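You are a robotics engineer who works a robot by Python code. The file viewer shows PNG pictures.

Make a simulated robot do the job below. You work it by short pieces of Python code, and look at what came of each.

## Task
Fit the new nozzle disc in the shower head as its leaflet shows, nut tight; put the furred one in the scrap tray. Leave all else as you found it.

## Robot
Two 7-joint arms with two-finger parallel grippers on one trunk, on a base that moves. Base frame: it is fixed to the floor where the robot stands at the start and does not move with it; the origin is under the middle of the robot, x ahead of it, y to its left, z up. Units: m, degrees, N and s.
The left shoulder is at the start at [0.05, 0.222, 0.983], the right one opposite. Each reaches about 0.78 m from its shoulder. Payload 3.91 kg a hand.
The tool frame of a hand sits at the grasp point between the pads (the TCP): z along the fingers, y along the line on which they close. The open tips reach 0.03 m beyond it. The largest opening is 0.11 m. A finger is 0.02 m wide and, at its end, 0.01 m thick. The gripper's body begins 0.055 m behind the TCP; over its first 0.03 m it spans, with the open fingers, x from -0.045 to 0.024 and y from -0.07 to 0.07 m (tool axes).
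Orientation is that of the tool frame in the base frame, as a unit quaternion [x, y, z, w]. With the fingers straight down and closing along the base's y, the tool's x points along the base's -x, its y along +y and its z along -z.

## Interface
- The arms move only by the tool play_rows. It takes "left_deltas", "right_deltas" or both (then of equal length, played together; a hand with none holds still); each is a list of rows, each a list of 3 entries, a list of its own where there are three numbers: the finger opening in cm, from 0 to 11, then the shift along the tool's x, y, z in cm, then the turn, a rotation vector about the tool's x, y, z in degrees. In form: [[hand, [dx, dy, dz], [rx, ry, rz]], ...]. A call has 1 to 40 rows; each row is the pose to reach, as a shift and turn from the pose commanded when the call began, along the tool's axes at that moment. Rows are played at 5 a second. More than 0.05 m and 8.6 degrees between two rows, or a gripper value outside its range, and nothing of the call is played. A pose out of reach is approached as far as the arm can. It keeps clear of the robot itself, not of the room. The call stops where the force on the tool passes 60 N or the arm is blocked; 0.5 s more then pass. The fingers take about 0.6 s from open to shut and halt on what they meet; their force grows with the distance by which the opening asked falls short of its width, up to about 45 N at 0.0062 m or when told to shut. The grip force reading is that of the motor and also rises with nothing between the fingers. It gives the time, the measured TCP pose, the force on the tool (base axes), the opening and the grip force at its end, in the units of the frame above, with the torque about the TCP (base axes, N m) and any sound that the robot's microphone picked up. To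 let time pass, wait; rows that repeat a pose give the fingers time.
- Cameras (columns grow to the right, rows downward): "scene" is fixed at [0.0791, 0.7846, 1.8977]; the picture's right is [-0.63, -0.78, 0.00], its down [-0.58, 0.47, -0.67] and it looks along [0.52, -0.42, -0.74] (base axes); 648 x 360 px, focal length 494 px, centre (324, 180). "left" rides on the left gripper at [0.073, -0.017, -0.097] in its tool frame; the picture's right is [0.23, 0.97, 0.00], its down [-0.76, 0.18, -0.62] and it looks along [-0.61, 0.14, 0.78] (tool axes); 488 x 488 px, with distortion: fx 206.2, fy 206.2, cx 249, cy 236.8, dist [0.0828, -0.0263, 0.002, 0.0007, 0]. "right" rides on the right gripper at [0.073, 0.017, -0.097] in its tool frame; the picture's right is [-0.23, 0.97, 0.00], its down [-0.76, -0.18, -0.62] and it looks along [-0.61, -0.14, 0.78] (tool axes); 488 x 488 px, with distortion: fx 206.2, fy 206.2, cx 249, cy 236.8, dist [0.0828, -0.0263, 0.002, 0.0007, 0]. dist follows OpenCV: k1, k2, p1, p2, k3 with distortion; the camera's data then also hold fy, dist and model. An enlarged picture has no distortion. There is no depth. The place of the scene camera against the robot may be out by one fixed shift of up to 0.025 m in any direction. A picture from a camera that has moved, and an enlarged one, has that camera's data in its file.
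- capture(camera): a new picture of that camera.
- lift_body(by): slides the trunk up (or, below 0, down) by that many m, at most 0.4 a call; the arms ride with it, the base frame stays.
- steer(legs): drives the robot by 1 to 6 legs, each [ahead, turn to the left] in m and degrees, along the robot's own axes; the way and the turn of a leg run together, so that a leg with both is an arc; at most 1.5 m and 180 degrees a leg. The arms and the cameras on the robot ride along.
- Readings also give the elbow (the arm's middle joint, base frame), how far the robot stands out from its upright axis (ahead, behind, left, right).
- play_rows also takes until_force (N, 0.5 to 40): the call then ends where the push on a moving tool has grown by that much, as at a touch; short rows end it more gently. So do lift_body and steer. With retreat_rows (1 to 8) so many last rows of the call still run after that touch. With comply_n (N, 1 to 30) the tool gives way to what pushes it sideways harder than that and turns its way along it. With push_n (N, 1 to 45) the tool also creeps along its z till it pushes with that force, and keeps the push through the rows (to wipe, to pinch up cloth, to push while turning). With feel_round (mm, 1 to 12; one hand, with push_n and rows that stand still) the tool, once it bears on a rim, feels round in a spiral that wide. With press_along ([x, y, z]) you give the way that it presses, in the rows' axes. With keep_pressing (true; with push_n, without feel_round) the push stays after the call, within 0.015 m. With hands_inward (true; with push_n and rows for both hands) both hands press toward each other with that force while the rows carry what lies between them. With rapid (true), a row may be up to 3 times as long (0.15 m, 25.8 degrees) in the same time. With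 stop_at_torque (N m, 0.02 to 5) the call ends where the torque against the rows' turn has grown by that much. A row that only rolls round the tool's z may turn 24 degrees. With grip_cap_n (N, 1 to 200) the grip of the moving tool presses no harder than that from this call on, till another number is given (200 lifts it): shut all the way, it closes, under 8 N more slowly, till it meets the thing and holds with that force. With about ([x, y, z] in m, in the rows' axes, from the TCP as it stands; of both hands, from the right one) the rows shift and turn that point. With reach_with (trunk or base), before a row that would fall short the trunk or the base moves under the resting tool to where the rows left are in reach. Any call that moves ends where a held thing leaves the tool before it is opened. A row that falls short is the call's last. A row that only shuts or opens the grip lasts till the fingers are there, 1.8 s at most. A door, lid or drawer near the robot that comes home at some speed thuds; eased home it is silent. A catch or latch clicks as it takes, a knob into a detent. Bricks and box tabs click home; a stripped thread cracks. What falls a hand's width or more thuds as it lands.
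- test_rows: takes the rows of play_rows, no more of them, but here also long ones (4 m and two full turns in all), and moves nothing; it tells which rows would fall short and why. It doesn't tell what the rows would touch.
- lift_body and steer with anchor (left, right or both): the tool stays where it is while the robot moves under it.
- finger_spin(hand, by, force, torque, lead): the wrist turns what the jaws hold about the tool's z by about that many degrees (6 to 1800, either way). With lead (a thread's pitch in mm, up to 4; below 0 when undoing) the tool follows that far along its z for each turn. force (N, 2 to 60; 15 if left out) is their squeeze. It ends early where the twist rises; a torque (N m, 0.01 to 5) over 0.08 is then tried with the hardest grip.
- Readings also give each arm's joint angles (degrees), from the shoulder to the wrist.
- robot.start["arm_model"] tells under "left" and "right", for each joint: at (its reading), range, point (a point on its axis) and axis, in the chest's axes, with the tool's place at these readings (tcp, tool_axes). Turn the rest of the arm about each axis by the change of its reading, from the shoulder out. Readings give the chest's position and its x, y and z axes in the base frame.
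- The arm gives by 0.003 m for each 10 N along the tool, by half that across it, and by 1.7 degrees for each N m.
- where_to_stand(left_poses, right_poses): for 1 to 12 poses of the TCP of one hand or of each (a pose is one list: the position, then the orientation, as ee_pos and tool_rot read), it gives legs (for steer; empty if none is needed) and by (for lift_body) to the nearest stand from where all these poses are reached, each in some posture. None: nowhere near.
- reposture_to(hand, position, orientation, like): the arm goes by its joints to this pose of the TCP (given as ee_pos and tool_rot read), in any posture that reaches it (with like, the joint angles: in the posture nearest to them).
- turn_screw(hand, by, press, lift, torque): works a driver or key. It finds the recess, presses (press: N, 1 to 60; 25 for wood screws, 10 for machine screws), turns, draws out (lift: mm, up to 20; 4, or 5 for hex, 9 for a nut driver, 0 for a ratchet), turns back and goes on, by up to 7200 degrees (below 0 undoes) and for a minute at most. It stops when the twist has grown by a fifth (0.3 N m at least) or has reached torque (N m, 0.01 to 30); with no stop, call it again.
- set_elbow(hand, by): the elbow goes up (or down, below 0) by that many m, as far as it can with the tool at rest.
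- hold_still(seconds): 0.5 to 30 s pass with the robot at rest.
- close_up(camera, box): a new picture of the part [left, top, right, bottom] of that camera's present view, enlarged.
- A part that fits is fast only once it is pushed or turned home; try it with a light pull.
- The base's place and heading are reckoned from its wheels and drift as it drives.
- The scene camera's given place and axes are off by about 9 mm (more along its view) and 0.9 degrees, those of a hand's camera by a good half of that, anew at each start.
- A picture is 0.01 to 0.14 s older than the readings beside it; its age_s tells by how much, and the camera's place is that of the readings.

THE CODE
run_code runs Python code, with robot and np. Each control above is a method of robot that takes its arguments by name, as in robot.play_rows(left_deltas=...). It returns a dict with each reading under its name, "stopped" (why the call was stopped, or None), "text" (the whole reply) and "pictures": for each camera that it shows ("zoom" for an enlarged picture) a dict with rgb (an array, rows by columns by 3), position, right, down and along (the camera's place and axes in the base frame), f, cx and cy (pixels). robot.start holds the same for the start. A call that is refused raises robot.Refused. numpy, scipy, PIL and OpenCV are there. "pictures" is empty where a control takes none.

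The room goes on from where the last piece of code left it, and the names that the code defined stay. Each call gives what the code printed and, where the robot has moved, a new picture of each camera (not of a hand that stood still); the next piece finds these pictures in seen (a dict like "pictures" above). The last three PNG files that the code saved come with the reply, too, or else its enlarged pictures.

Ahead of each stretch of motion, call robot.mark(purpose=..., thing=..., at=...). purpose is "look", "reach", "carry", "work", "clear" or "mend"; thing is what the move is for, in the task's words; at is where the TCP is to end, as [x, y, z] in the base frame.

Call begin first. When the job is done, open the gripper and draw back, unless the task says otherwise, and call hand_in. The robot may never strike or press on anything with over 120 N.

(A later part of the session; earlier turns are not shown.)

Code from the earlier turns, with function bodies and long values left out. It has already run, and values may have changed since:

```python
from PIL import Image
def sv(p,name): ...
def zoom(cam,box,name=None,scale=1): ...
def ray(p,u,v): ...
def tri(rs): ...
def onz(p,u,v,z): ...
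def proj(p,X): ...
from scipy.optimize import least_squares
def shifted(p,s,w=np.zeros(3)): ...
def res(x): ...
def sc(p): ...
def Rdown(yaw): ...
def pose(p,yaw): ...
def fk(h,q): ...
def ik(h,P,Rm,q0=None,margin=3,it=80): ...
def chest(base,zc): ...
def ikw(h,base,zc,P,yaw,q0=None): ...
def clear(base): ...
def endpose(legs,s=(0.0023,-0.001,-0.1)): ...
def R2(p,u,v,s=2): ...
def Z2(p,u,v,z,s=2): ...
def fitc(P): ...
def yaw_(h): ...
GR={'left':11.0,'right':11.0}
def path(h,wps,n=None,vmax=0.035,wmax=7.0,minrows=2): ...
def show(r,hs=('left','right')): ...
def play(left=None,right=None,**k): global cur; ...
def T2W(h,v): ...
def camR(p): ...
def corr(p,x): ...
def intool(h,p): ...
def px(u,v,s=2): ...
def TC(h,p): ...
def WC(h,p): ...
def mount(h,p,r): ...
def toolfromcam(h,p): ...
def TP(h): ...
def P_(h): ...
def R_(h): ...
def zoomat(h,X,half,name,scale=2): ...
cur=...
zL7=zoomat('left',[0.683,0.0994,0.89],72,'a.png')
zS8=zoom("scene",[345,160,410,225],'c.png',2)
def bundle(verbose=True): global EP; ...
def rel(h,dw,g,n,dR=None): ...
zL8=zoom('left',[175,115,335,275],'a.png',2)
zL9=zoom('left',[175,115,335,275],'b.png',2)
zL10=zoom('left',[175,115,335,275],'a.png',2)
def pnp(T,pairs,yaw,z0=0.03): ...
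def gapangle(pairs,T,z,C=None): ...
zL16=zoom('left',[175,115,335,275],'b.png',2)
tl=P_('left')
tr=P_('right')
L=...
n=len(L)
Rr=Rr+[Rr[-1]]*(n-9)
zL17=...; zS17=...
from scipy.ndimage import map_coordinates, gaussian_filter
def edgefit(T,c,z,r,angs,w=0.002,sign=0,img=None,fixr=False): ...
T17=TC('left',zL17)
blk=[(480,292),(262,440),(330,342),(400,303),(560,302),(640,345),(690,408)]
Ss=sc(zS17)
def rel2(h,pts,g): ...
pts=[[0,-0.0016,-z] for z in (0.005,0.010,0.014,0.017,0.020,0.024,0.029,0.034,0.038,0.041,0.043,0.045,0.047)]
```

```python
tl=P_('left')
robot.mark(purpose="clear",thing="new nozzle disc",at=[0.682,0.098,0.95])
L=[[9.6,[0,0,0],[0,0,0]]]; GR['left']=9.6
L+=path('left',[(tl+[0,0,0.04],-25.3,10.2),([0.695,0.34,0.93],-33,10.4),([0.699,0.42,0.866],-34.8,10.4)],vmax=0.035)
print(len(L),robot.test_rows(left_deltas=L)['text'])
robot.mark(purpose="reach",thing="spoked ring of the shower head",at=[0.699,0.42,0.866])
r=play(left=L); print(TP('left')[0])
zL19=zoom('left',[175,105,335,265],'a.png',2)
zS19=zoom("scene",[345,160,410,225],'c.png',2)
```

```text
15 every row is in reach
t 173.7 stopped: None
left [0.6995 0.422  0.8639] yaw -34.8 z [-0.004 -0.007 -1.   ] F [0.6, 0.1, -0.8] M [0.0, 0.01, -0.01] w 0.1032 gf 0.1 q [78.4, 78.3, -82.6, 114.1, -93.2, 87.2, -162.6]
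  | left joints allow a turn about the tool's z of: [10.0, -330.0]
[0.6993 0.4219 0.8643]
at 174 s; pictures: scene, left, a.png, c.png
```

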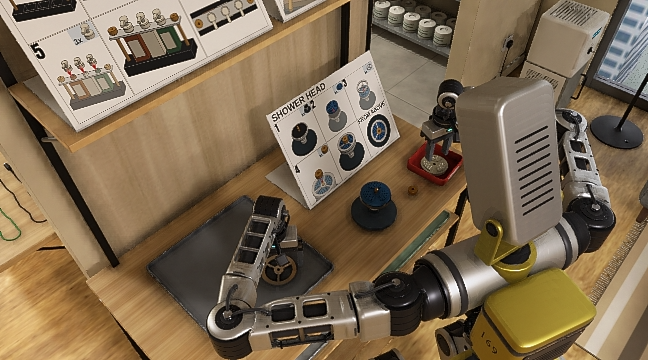

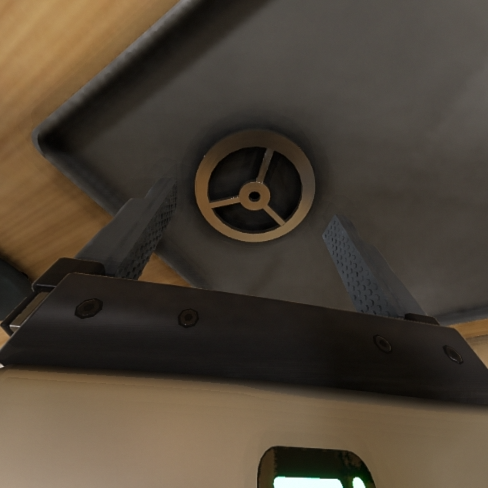

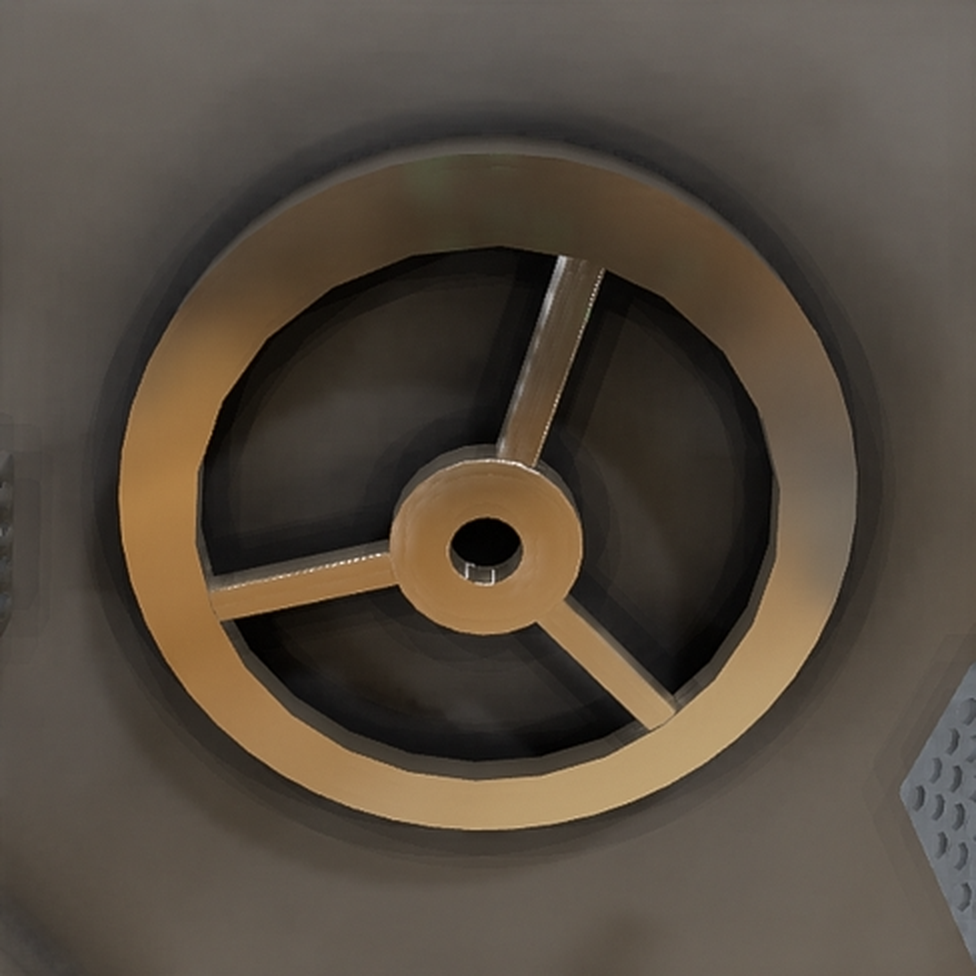

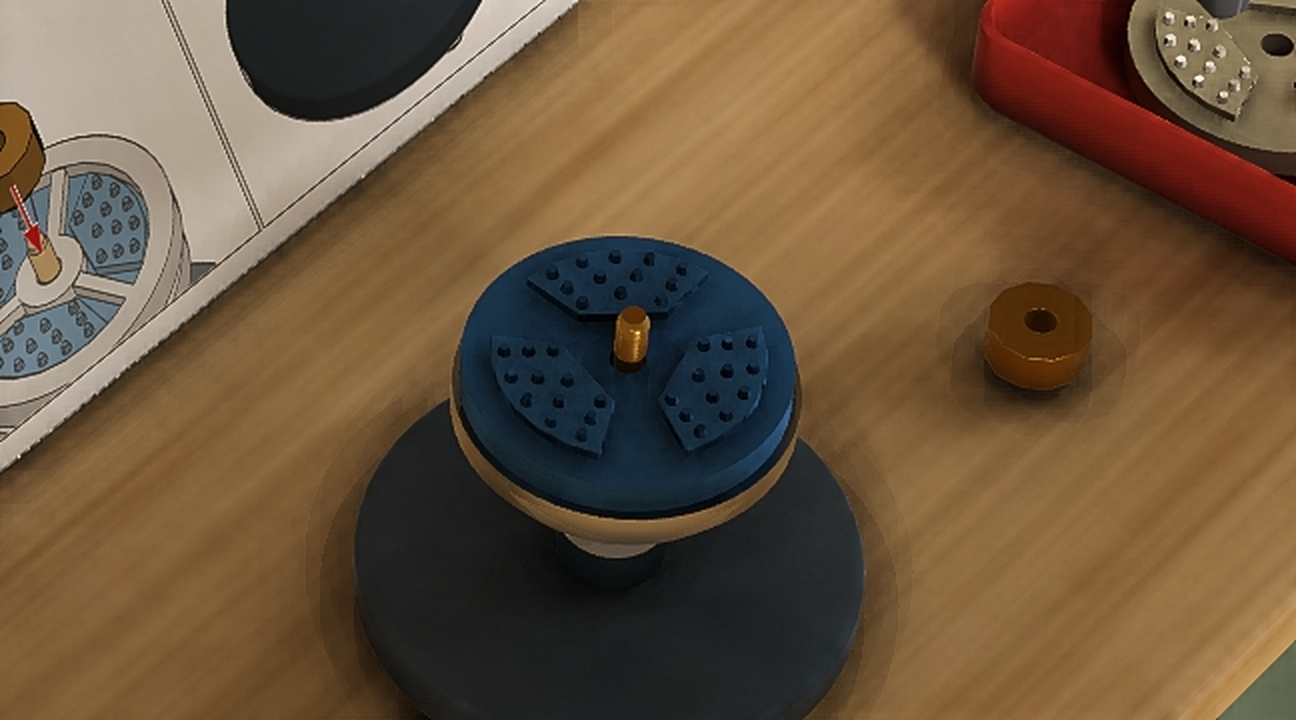

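```python
T19=TC('left',zL19)
rim19=[(119,490),(490,830),(857,490),(490,152),(250,235),(750,250),(230,720),(740,735)]
for z in (0.050,0.052,0.054): print(z,fitc([Z2(T19,*p,z) for p in rim19]),Z2(T19,486,551,z))
zs=np.linspace(0.046,0.058,25); rs=[fitc([Z2(T19,*p,z) for p in rim19])[1] for z in zs]; z0=np.interp(0.04495,rs,zs); c=Z2(T19,486,551,z0); print(z0,c)
d=np.array([c[0],c[1],z0-0.0232]); d[0]+= -0.0  # tool axes
dw=R_('left').apply(d); print(dw)
L=rel('left',dw,9.8,4); L+= [[8.4,L[-1][1],[0,0,0]]]*2
robot.mark(purpose="reach",thing="spoked ring of the shower head",at=[0.6985,0.4195,0.836])
r=play(left=L,grip_cap_n=22); print(TP('left')[0])
zL20=zoom('left',[175,115,335,275],'b.png',2)
if 0.086<cur['left_grip_width']<0.091:
    tl=P_('left')
    L=path('left',[(tl+[0,0,0.035],-34.8,8.4),([0.692,0.28,0.945],-34.8,8.4),([0.683,0.125,0.958],-34.8,8.4),([0.6818,0.0988,0.948],-34.8,8.4)],vmax=0.033)
    robot.mark(purpose="carry",thing="spoked ring of the shower head",at=[0.6818,0.0988,0.948])
    r=play(left=L); print(TP('left')[0],R_('left').as_matrix()[:,2])
    zL21=zoom('left',[175,115,335,275],'a.png',2)
    zS21=zoom("scene",[345,160,410,225],'c.png',2)
```

```text
0.05 (array([ 0.0005, -0.0008]), np.float64(0.04408689314699362), np.float64(0.0005719738031642675)) [ 0.0001 -0.0012  0.05  ]
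0.052 (array([-0.0005, -0.0005]), np.float64(0.04471422418979592), np.float64(0.0005801126602435898)) [-0.0009 -0.0009  0.052 ]
0.054 (array([-0.0015, -0.0001]), np.float64(0.045341555232598245), np.float64(0.0005882515173229096)) [-0.0019 -0.0006  0.054 ]
0.052751679078882625 [-0.0013 -0.0008  0.0528]
[ 0.0005 -0.0016 -0.0295]
t 175.8 stopped: None
left [0.6995 0.422  0.8327] yaw -34.8 z [-0.007 -0.008 -1.   ] F [0.2, -0.6, 0.5] M [0.02, -0.03, 0.01] w 0.0879 gf 22.9 q [75.0, 77.5, -84.4, 113.2, -96.1, 82.8, -162.4]
  | left joints allow a turn about the tool's z of: [10.0, -330.0]
[0.6994 0.4199 0.8342]
t 179.3 stopped: None
left [0.6817 0.0976 0.9468] yaw -34.7 z [-0.001  0.003 -1.   ] F [0.6, -0.1, -0.6] M [0.02, 0.03, 0.0] w 0.0879 gf 23.0 q [92.2, 19.4, -82.7, 90.1, -87.9, 98.2, -127.2]
  | left joints allow a turn about the tool's z of: [40.0, -300.0]
[0.6813 0.0967 0.9478] [ 0.0016  0.0019 -1.    ]
at 179 s; pictures: scene, left, b.png, a.png, c.png
```

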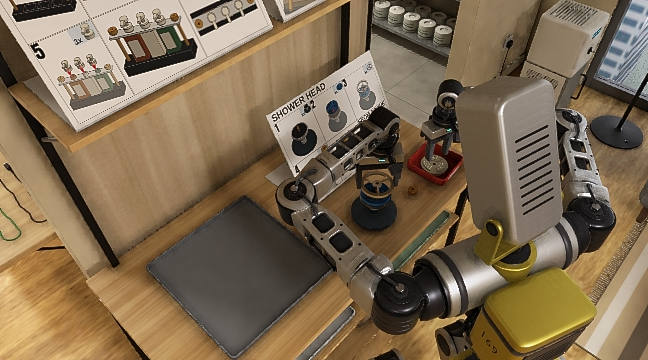

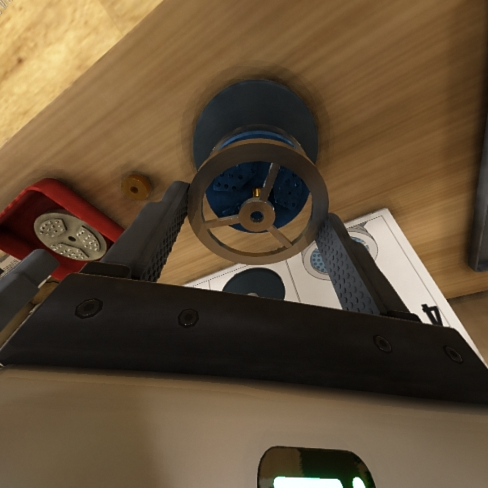

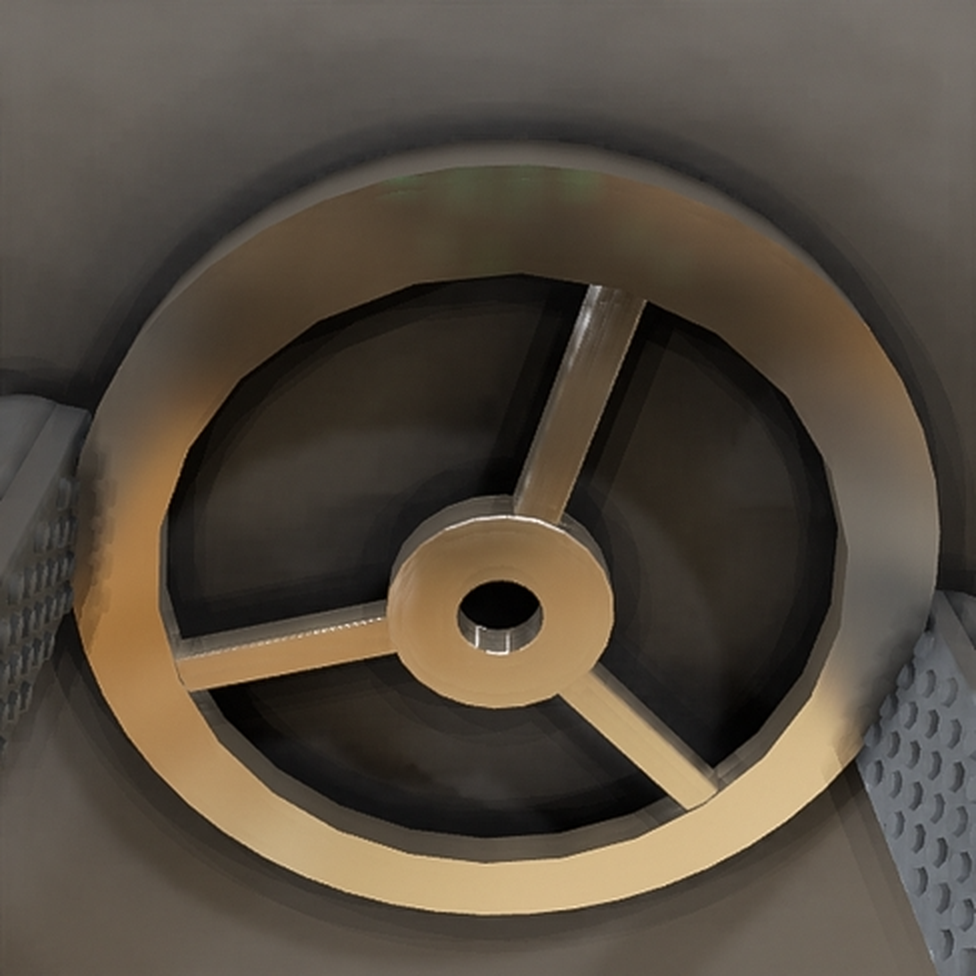

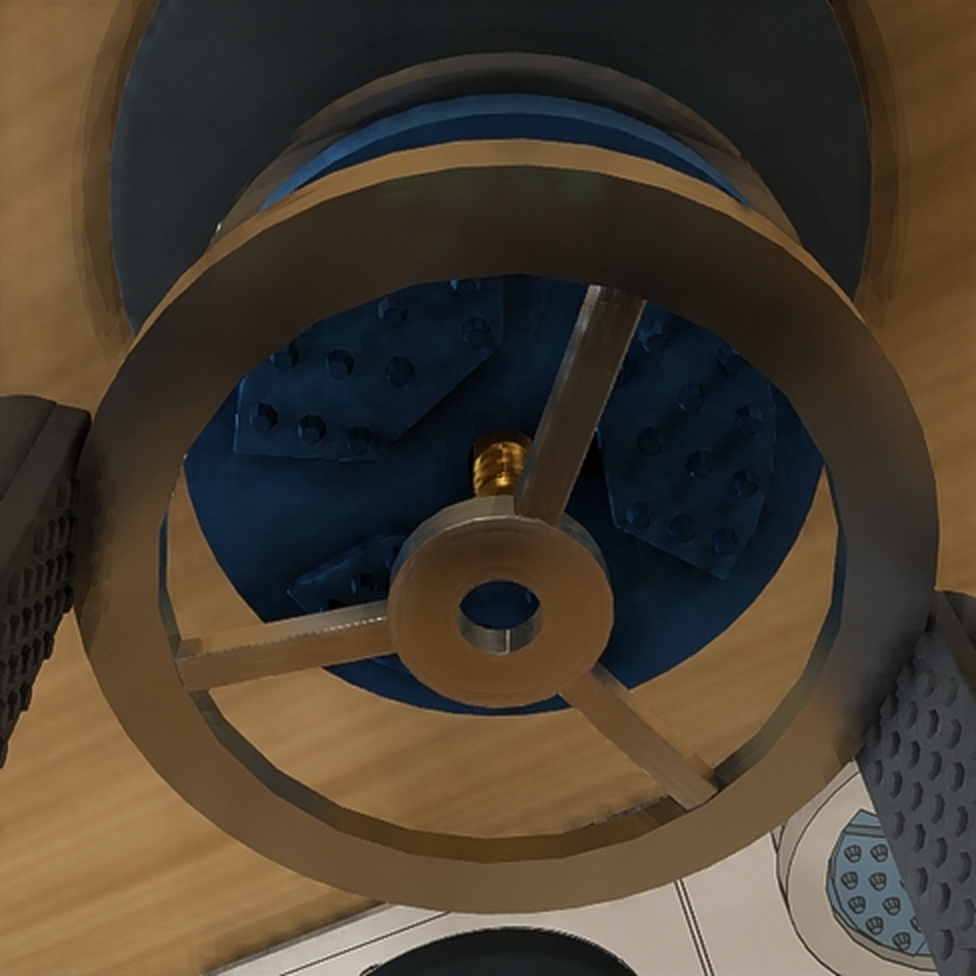

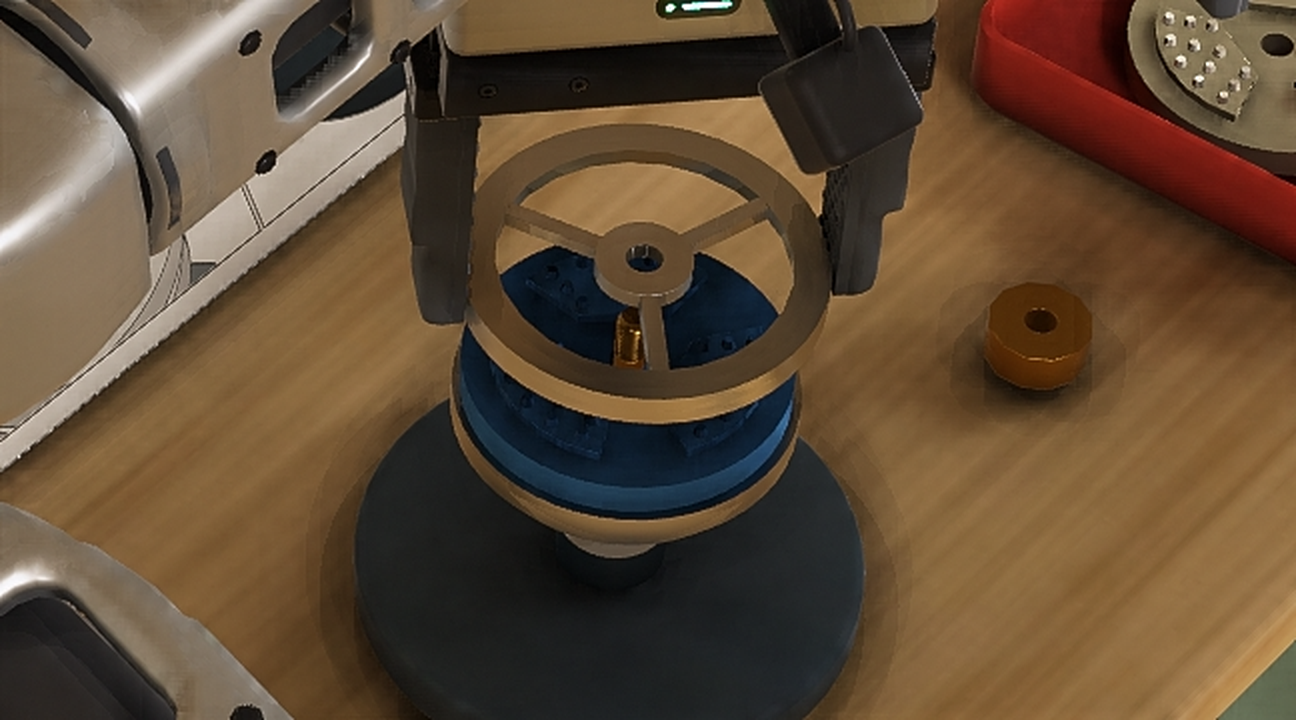

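```python
T21=TC('left',zL21)
hub=Z2(T21,500,617,0.0222); print('hub',hub)
for z in (0.058,0.060,0.062):
    print(z,gapangle([((503,280),(690,330)),((234,452),(287,592)),((726,579),(726,579))],T21,z)[1] if False else '', Z2(T21,503,464,z), edgefit(T21,Z2(T21,503,464,z)[:2],z,0.041,np.r_[np.linspace(-35,10,10),np.linspace(105,140,10),np.linspace(-140,-105,10)],0.0012,0))
T10=TC('left',zL10); print('then: hub',Z2(T10,501,610,0.023),'hole',Z2(T10,488,455,0.061))
Ss=sc(zS21); print('scene: stud',Z2(Ss,633,315,0.9044),'hub',Z2(Ss,645,258,0.9253))
```

```text
hub [ 0.0002 -0.0003  0.0222]
0.058  [0.0003 0.0012 0.058 ] (array([0.0006, 0.001 ]), np.float64(0.04066359878495617), np.float64(6.386763965406536e-05))
0.06  [-0.0007  0.0015  0.06  ] (array([-0.0004,  0.0013]), np.float64(0.041175227674047465), np.float64(0.0005213226261743992))
0.062  [-0.0016  0.0018  0.062 ] (array([-0.0024,  0.0016]), np.float64(0.041107791801721145), np.float64(0.0007040582143970622))
then: hub [ 0.0005 -0.0003  0.023 ] hole [-0.0004 -0.0006  0.061 ]
scene: stud [0.6785 0.1031 0.9044] hub [0.6775 0.1022 0.9253]
at 179 s; pictures: none, as the robot has not moved
```

```python
pts=[[0.0011,0.001,-z] for z in (0.004,0.009,0.013,0.016,0.019,0.022,0.025,0.028,0.030,0.032,0.034,0.036,0.038)]
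robot.mark(purpose="carry",thing="spoked ring of the shower head",at=[0.682,0.098,0.915])
r=play(left=rel2('left',pts,8.4),until_force=7)
print(TP('left')[0])
zL22=zoom('left',[175,115,335,275],'a.png',2)
zS22=zoom("scene",[345,160,410,225],'c.png',2)
```

```text
t 181.1 stopped: stopped in row 6 (left hand): the force on the tool changed by as much as was asked; the commanded pose now lies on the row's line, as far along as the tool got
left [0.6834 0.0986 0.9327] yaw -34.7 z [-0.001  0.003 -1.   ] F [-0.7, 0.6, 0.8] M [-0.01, -0.02, -0.01] w 0.0879 gf 23.2 q [90.7, 19.9, -83.6, 90.5, -89.3, 96.8, -127.6]
  | left joints allow a turn about the tool's z of: [40.0, -300.0]
  | stopped in row 6 (left hand): the force on the tool changed by as much as was asked; the commanded pose now lies on the row's line, as far along as the tool got
[0.6826 0.0983 0.9336]
at 181 s; pictures: scene, left, a.png, c.png
```

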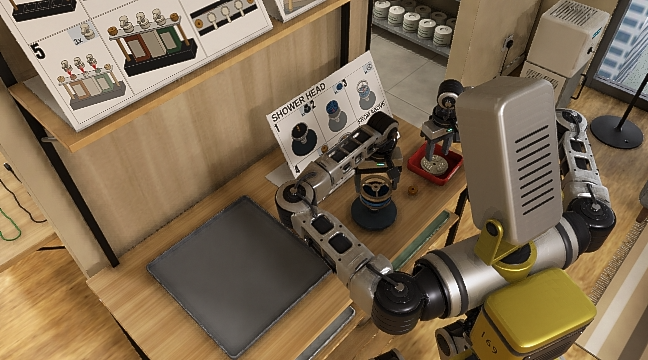

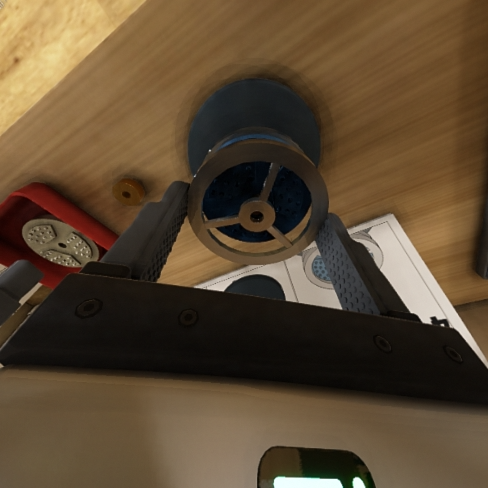

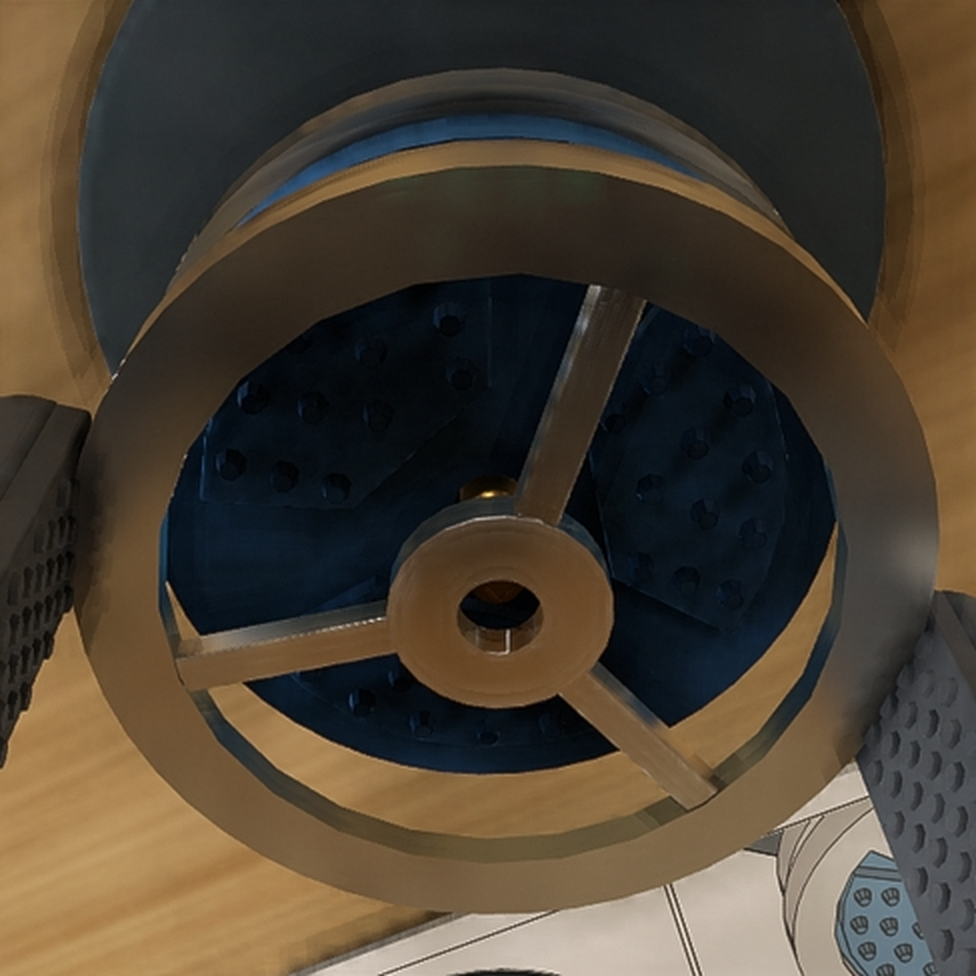

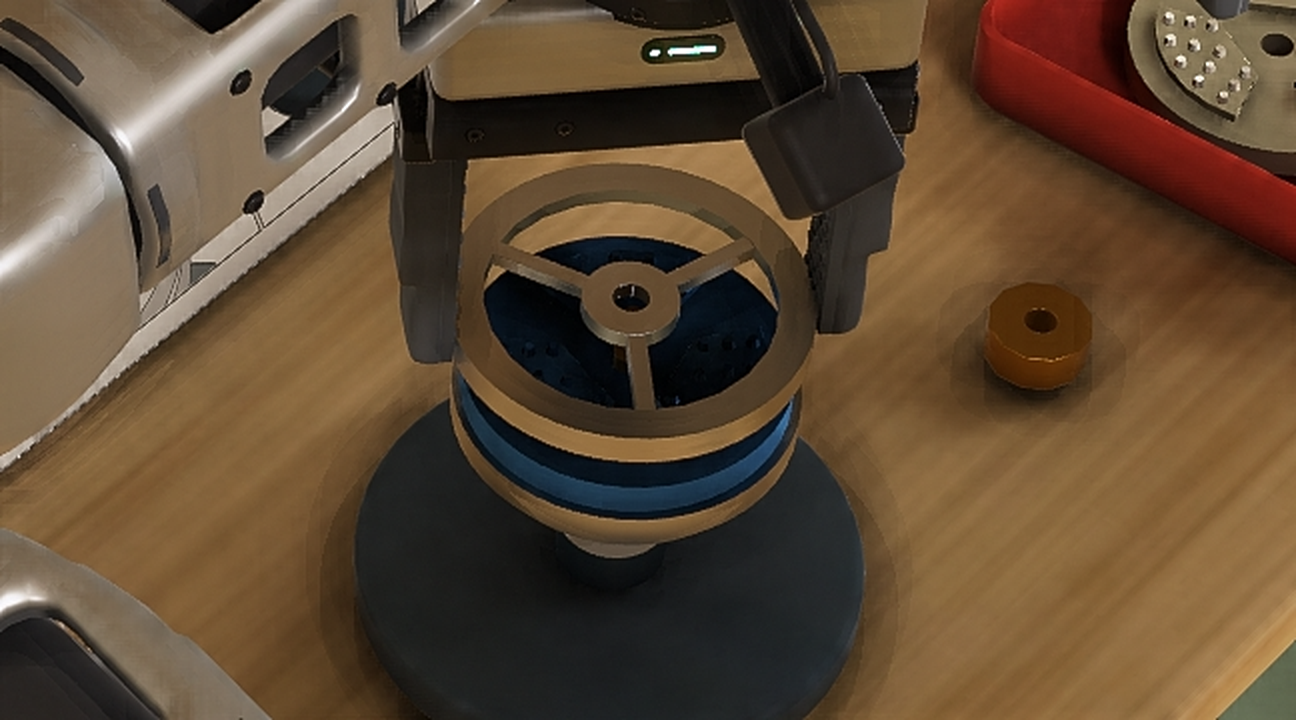

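```python
zL23=zoom('left',[235,185,280,230],None)
im=np.clip((zL23['rgb']/255.)**0.6*255,0,255).astype(np.uint8); Image.fromarray(im).resize((976,976),Image.LANCZOS).save('a.png')
zS23=zoom("scene",[365,180,390,200],'c.png',2)
T22=TC('left',zL22)
for z in (0.044,0.045,0.046): print(z,edgefit(T22,[0,0],z,0.041,np.r_[np.linspace(115,160,20),np.linspace(-175,-125,20)],0.003,1,fixr=True))
print('hub',Z2(T22,500,617,0.0222))
Ss=sc(zS22); print('scene: stud',Z2(Ss,633,315,0.9044),'hub',Z2(Ss,631,297,0.9104),Z2(Ss,631,297,0.9114))
print('orig ring hub (scene)',Z2(sc(zS8),630.5,351,0.8926))
```

```text
0.044 (array([ 0.0011, -0.0008]), 0.041, np.float64(0.0009553522139901662))
0.045 (array([ 0.0003, -0.0006]), 0.041, np.float64(0.0011186348357587537))
0.046 (array([-0.0006, -0.0004]), 0.041, np.float64(0.0012383024093729604))
hub [ 0.0002 -0.0003  0.0222]
scene: stud [0.6785 0.1031 0.9044] hub [0.6795 0.1035 0.9104] [0.6789 0.1041 0.9114]
orig ring hub (scene) [0.6774 0.1038 0.8926]
at 181 s; pictures: a.png, c.png
```

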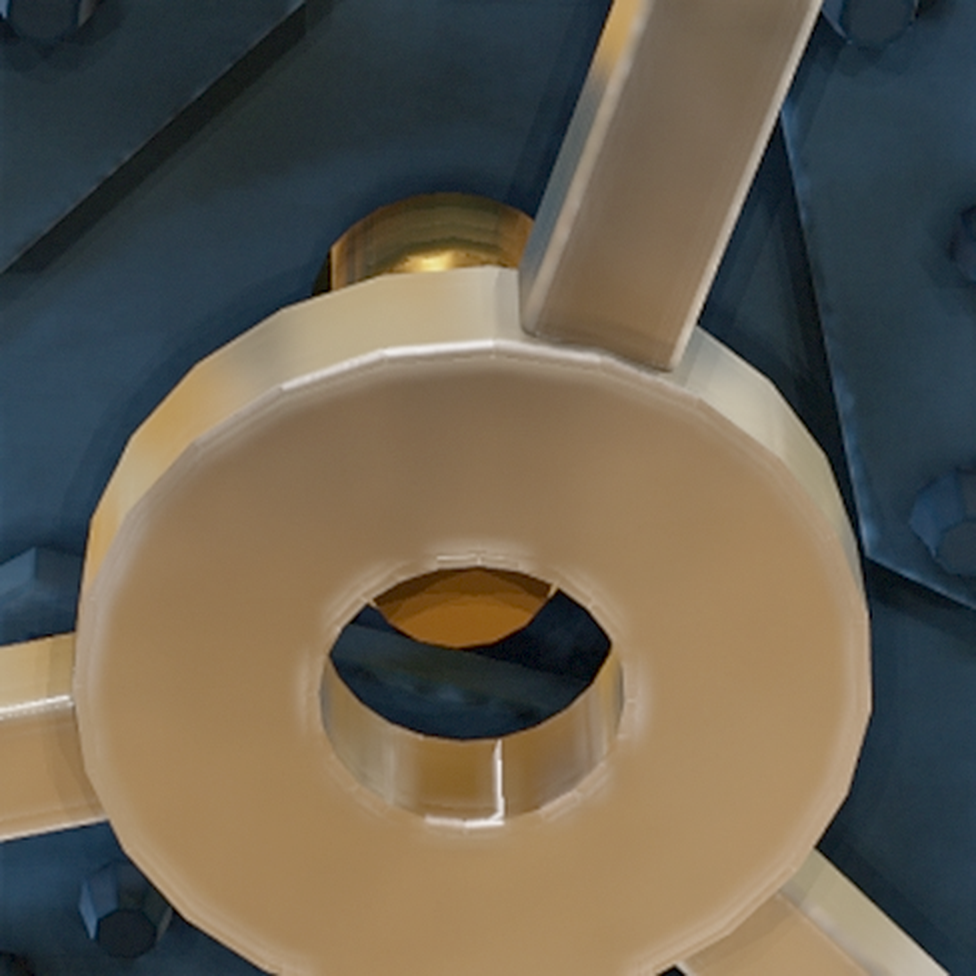

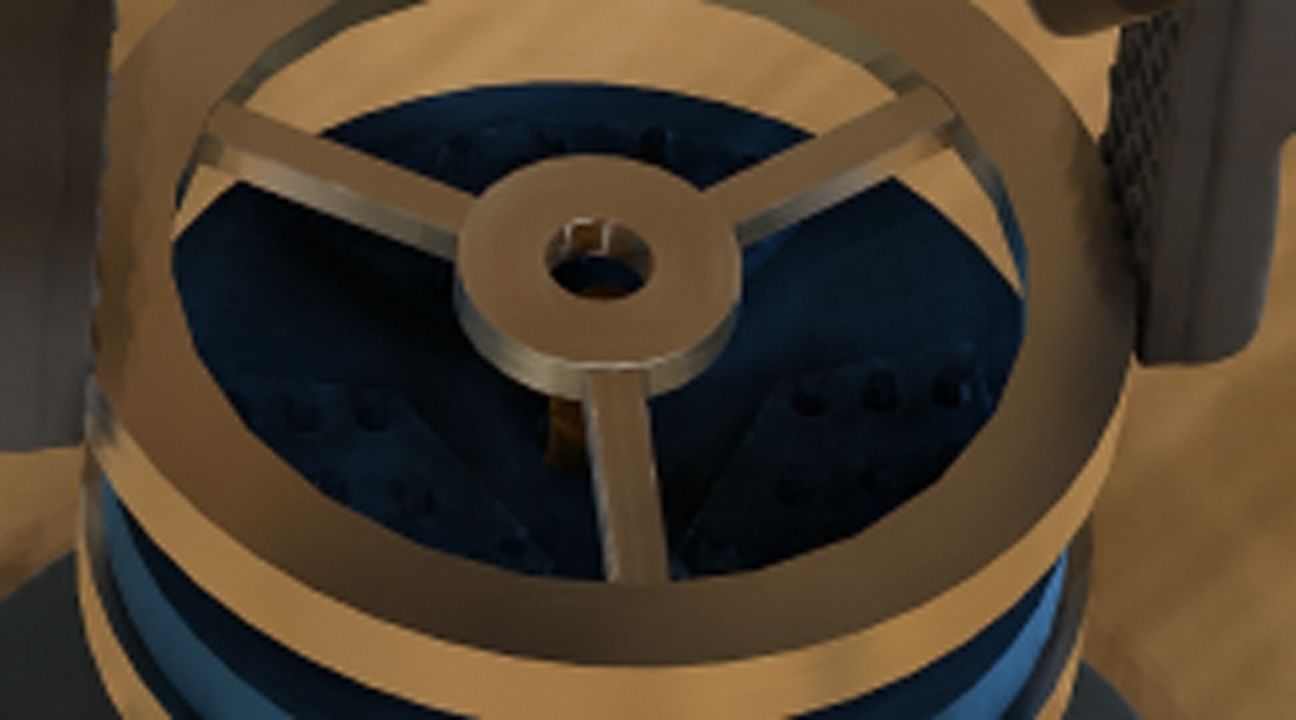

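```python
T23=TC('left',zL23)
top=[(320,693),(625,693),(472,565),(470,825)]
print('hole top',fitc([Z2(T23,*p,0.0222) for p in top]))
for z in (0.026,0.027,0.028): print('hole bottom far edge',z,Z2(T23,470,741,z))
for z in (0.027,0.028,0.029,0.030): print('stud',z,fitc([Z2(T23,*p,z) for p in [(375,607),(410,635),(462,648),(515,633),(548,603)]]))
print('flat r',np.linalg.norm(Z2(TC('left',zL8),472,670,0.0113)-Z2(TC('left',zL8),533,670,0.0113))/2, 'stud r',np.linalg.norm(Z2(TC('left',zL8),460,640,0.014)-Z2(TC('left',zL8),544,640,0.014))/2)
for z in (0.044,0.045,0.046): print('disc hole near edge',z,Z2(T23,440,192,z),'stud left edge',Z2(T23,331,265,z-0.001))
# the disc's pads as a ruler: corners seen now and in the seated picture zL18
Ss=sc(zS23); print(Z2(Ss,600,258,0.9104),Z2(Ss,600,258,0.9114))
```

```text
hole top (array([ 0.    , -0.0002]), np.float64(0.004598109151087545), np.float64(3.1298290045983214e-05))
hole bottom far edge 0.026 [-0.0039  0.0009  0.026 ]
hole bottom far edge 0.027 [-0.0045  0.0011  0.027 ]
hole bottom far edge 0.028 [-0.0052  0.0013  0.028 ]
stud 0.027 (array([ 0.0017, -0.0008]), np.float64(0.003057244663038441), np.float64(1.9382900862378183e-05))
stud 0.028 (array([ 0.0011, -0.0007]), np.float64(0.0030832518499836845), np.float64(1.954778616984363e-05))
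stud 0.029 (array([ 0.0005, -0.0005]), np.float64(0.0031092590369289916), np.float64(1.971267147731232e-05))
stud 0.03 (array([-0.    , -0.0003]), np.float64(0.0031352662238742684), np.float64(1.9877556784780004e-05))
flat r 0.0029876743548887443 stud r 0.004148548797097625
disc hole near edge 0.044 [ 0.0053 -0.002   0.044 ] stud left edge [ 0.0024 -0.005   0.043 ]
disc hole near edge 0.045 [ 0.0049 -0.0019  0.045 ] stud left edge [ 0.0019 -0.0049  0.044 ]
disc hole near edge 0.046 [ 0.0044 -0.0017  0.046 ] stud left edge [ 0.0014 -0.0047  0.045 ]
[0.6793 0.1034 0.9104] [0.6787 0.1041 0.9114]
at 181 s; pictures: none, as the robot has not moved
```

```python
zs=(-0.04,0.1,0.25,0.45,0.7,1.0,1.25,1.5,1.7,1.9,2.1,2.3)
robot.mark(purpose="mend",thing="spoked ring of the shower head",at=[0.682,0.098,0.915])
r=play(left=[[8.4,[0.06,-0.07,z],[0,0,0]] for z in zs],until_force=7)
print(TP('left')[0])
zL24=zoom('left',[175,115,335,275],'a.png',2)
zS24=zoom("scene",[345,160,410,225],'c.png',2)
```

```text
t 184.1 stopped: stopped in row 12 (left hand): the force on the tool changed by as much as was asked; the commanded pose now lies on the row's line, as far along as the tool got
left [0.6817 0.0992 0.9163] yaw -34.7 z [ 0.  0. -1.] F [-0.2, 0.0, 1.1] M [-0.06, 0.04, 0.03] w 0.0879 gf 23.0 q [89.1, 20.2, -84.5, 91.2, -90.7, 95.2, -127.3]
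  | left joints allow a turn about the tool's z of: [40.0, -300.0]
  | stopped in row 12 (left hand): the force on the tool changed by as much as was asked; the commanded pose now lies on the row's line, as far along as the tool got
[0.6827 0.0981 0.9157]
at 184 s; pictures: scene, left, a.png, c.png
```

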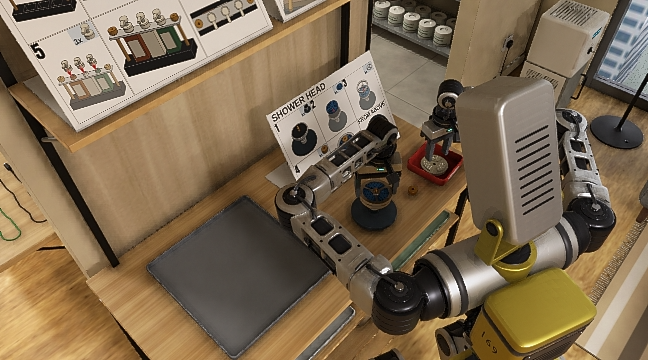

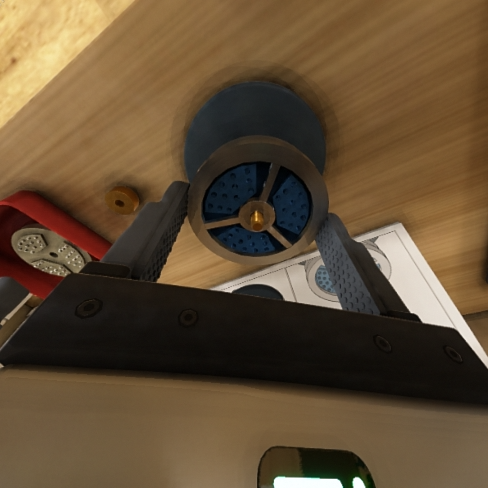

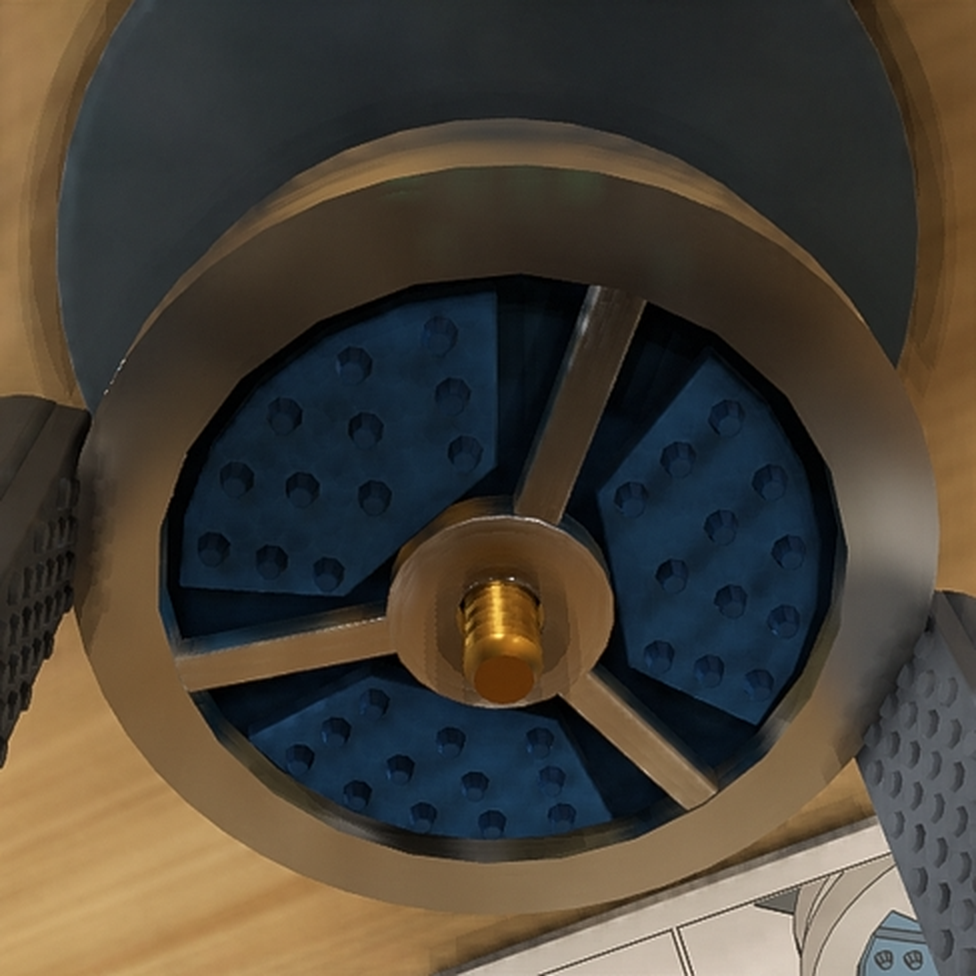

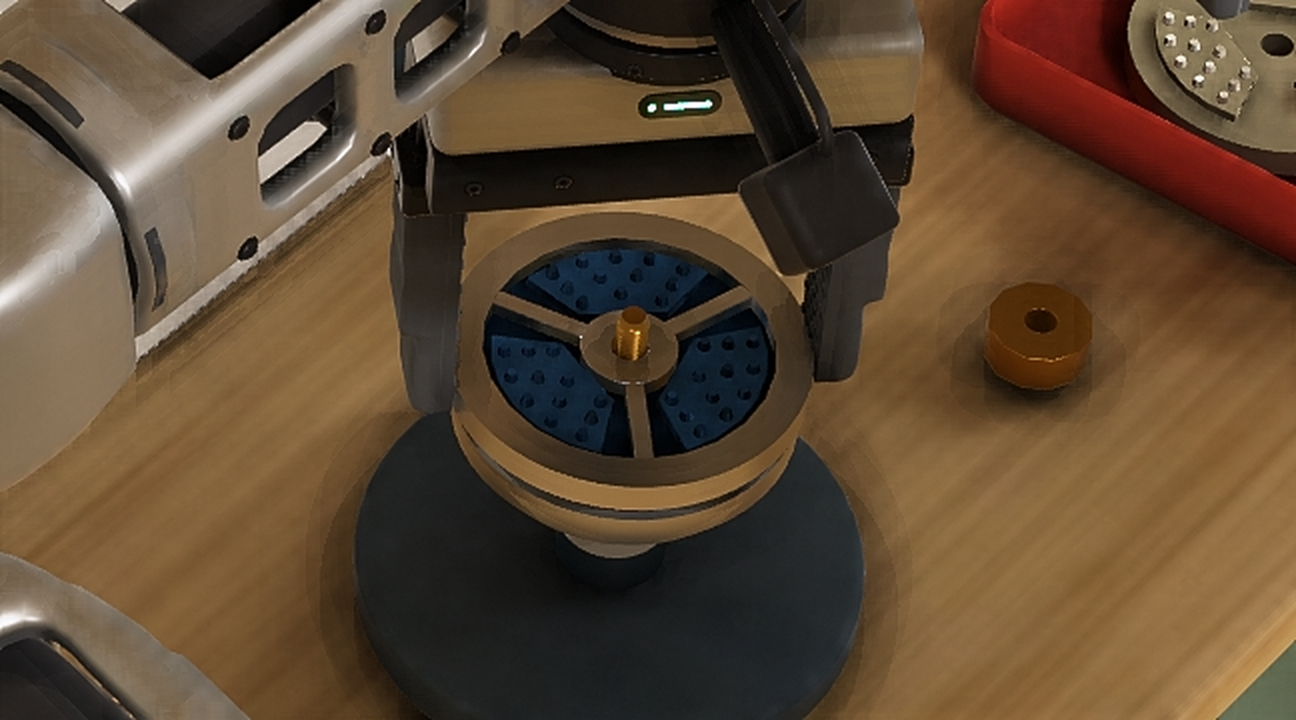

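```python
tl=P_('left')
robot.mark(purpose="clear",thing="spoked ring of the shower head",at=[0.65,0.33,1.03])
L=[[10.3,[0,0,0],[0,0,0]]]; GR['left']=10.3
L+=path('left',[(tl+[0,0,0.04],-34.7,10.6),([0.665,0.22,1.01],-33,11),([0.65,0.33,1.03],-30,11)],vmax=0.035)
n=len(L); print(n)
Rr=[[4.6,[0,0,0],[0,0,0]]]*(n-5)+path('right',[([0.6636,-0.05,0.895],-10,4.4),([0.6636,-0.0414,0.865],-9.9,4.2)],n=5)
print(robot.test_rows(left_deltas=L,right_deltas=Rr)['text'])
r=play(left=L,right=Rr); print(TP('left')[0],TP('right')[0])
zR25=zoom('right',[190,150,310,270],'a.png',2)
zS25=zoom("scene",[345,160,410,225],'c.png',2)
zL25=zoomat('left',[0.6818,0.0993,0.89],50,'b.png')
```

```text
12
every row is in reach
t 187.3 stopped: None
left [0.6494 0.3299 1.0302] yaw -30.3 z [ 0.004  0.001 -1.   ] F [-0.7, 0.8, 0.2] M [0.0, 0.01, -0.03] w 0.1088 gf 0.0 q [104.5, 62.6, -77.5, 118.6, -71.5, 108.6, -134.1]
right [ 0.6625 -0.0422  0.8666] yaw -10.2 z [-0.004 -0.002 -1.   ] F [0.0, 0.7, 0.5] M [-0.01, -0.02, 0.02] w 0.0416 gf 0.0 q [83.9, 28.1, -86.2, 90.9, -95.3, 91.2, -123.7]
  | left joints allow a turn about the tool's z of: [40.0, -310.0]
  | right joints allow a turn about the tool's z of: [300.0, -40.0]
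[0.6481 0.3288 1.0318] [ 0.6641 -0.0408  0.8655]
at 187 s; pictures: scene, right, left, a.png, c.png, b.png
```

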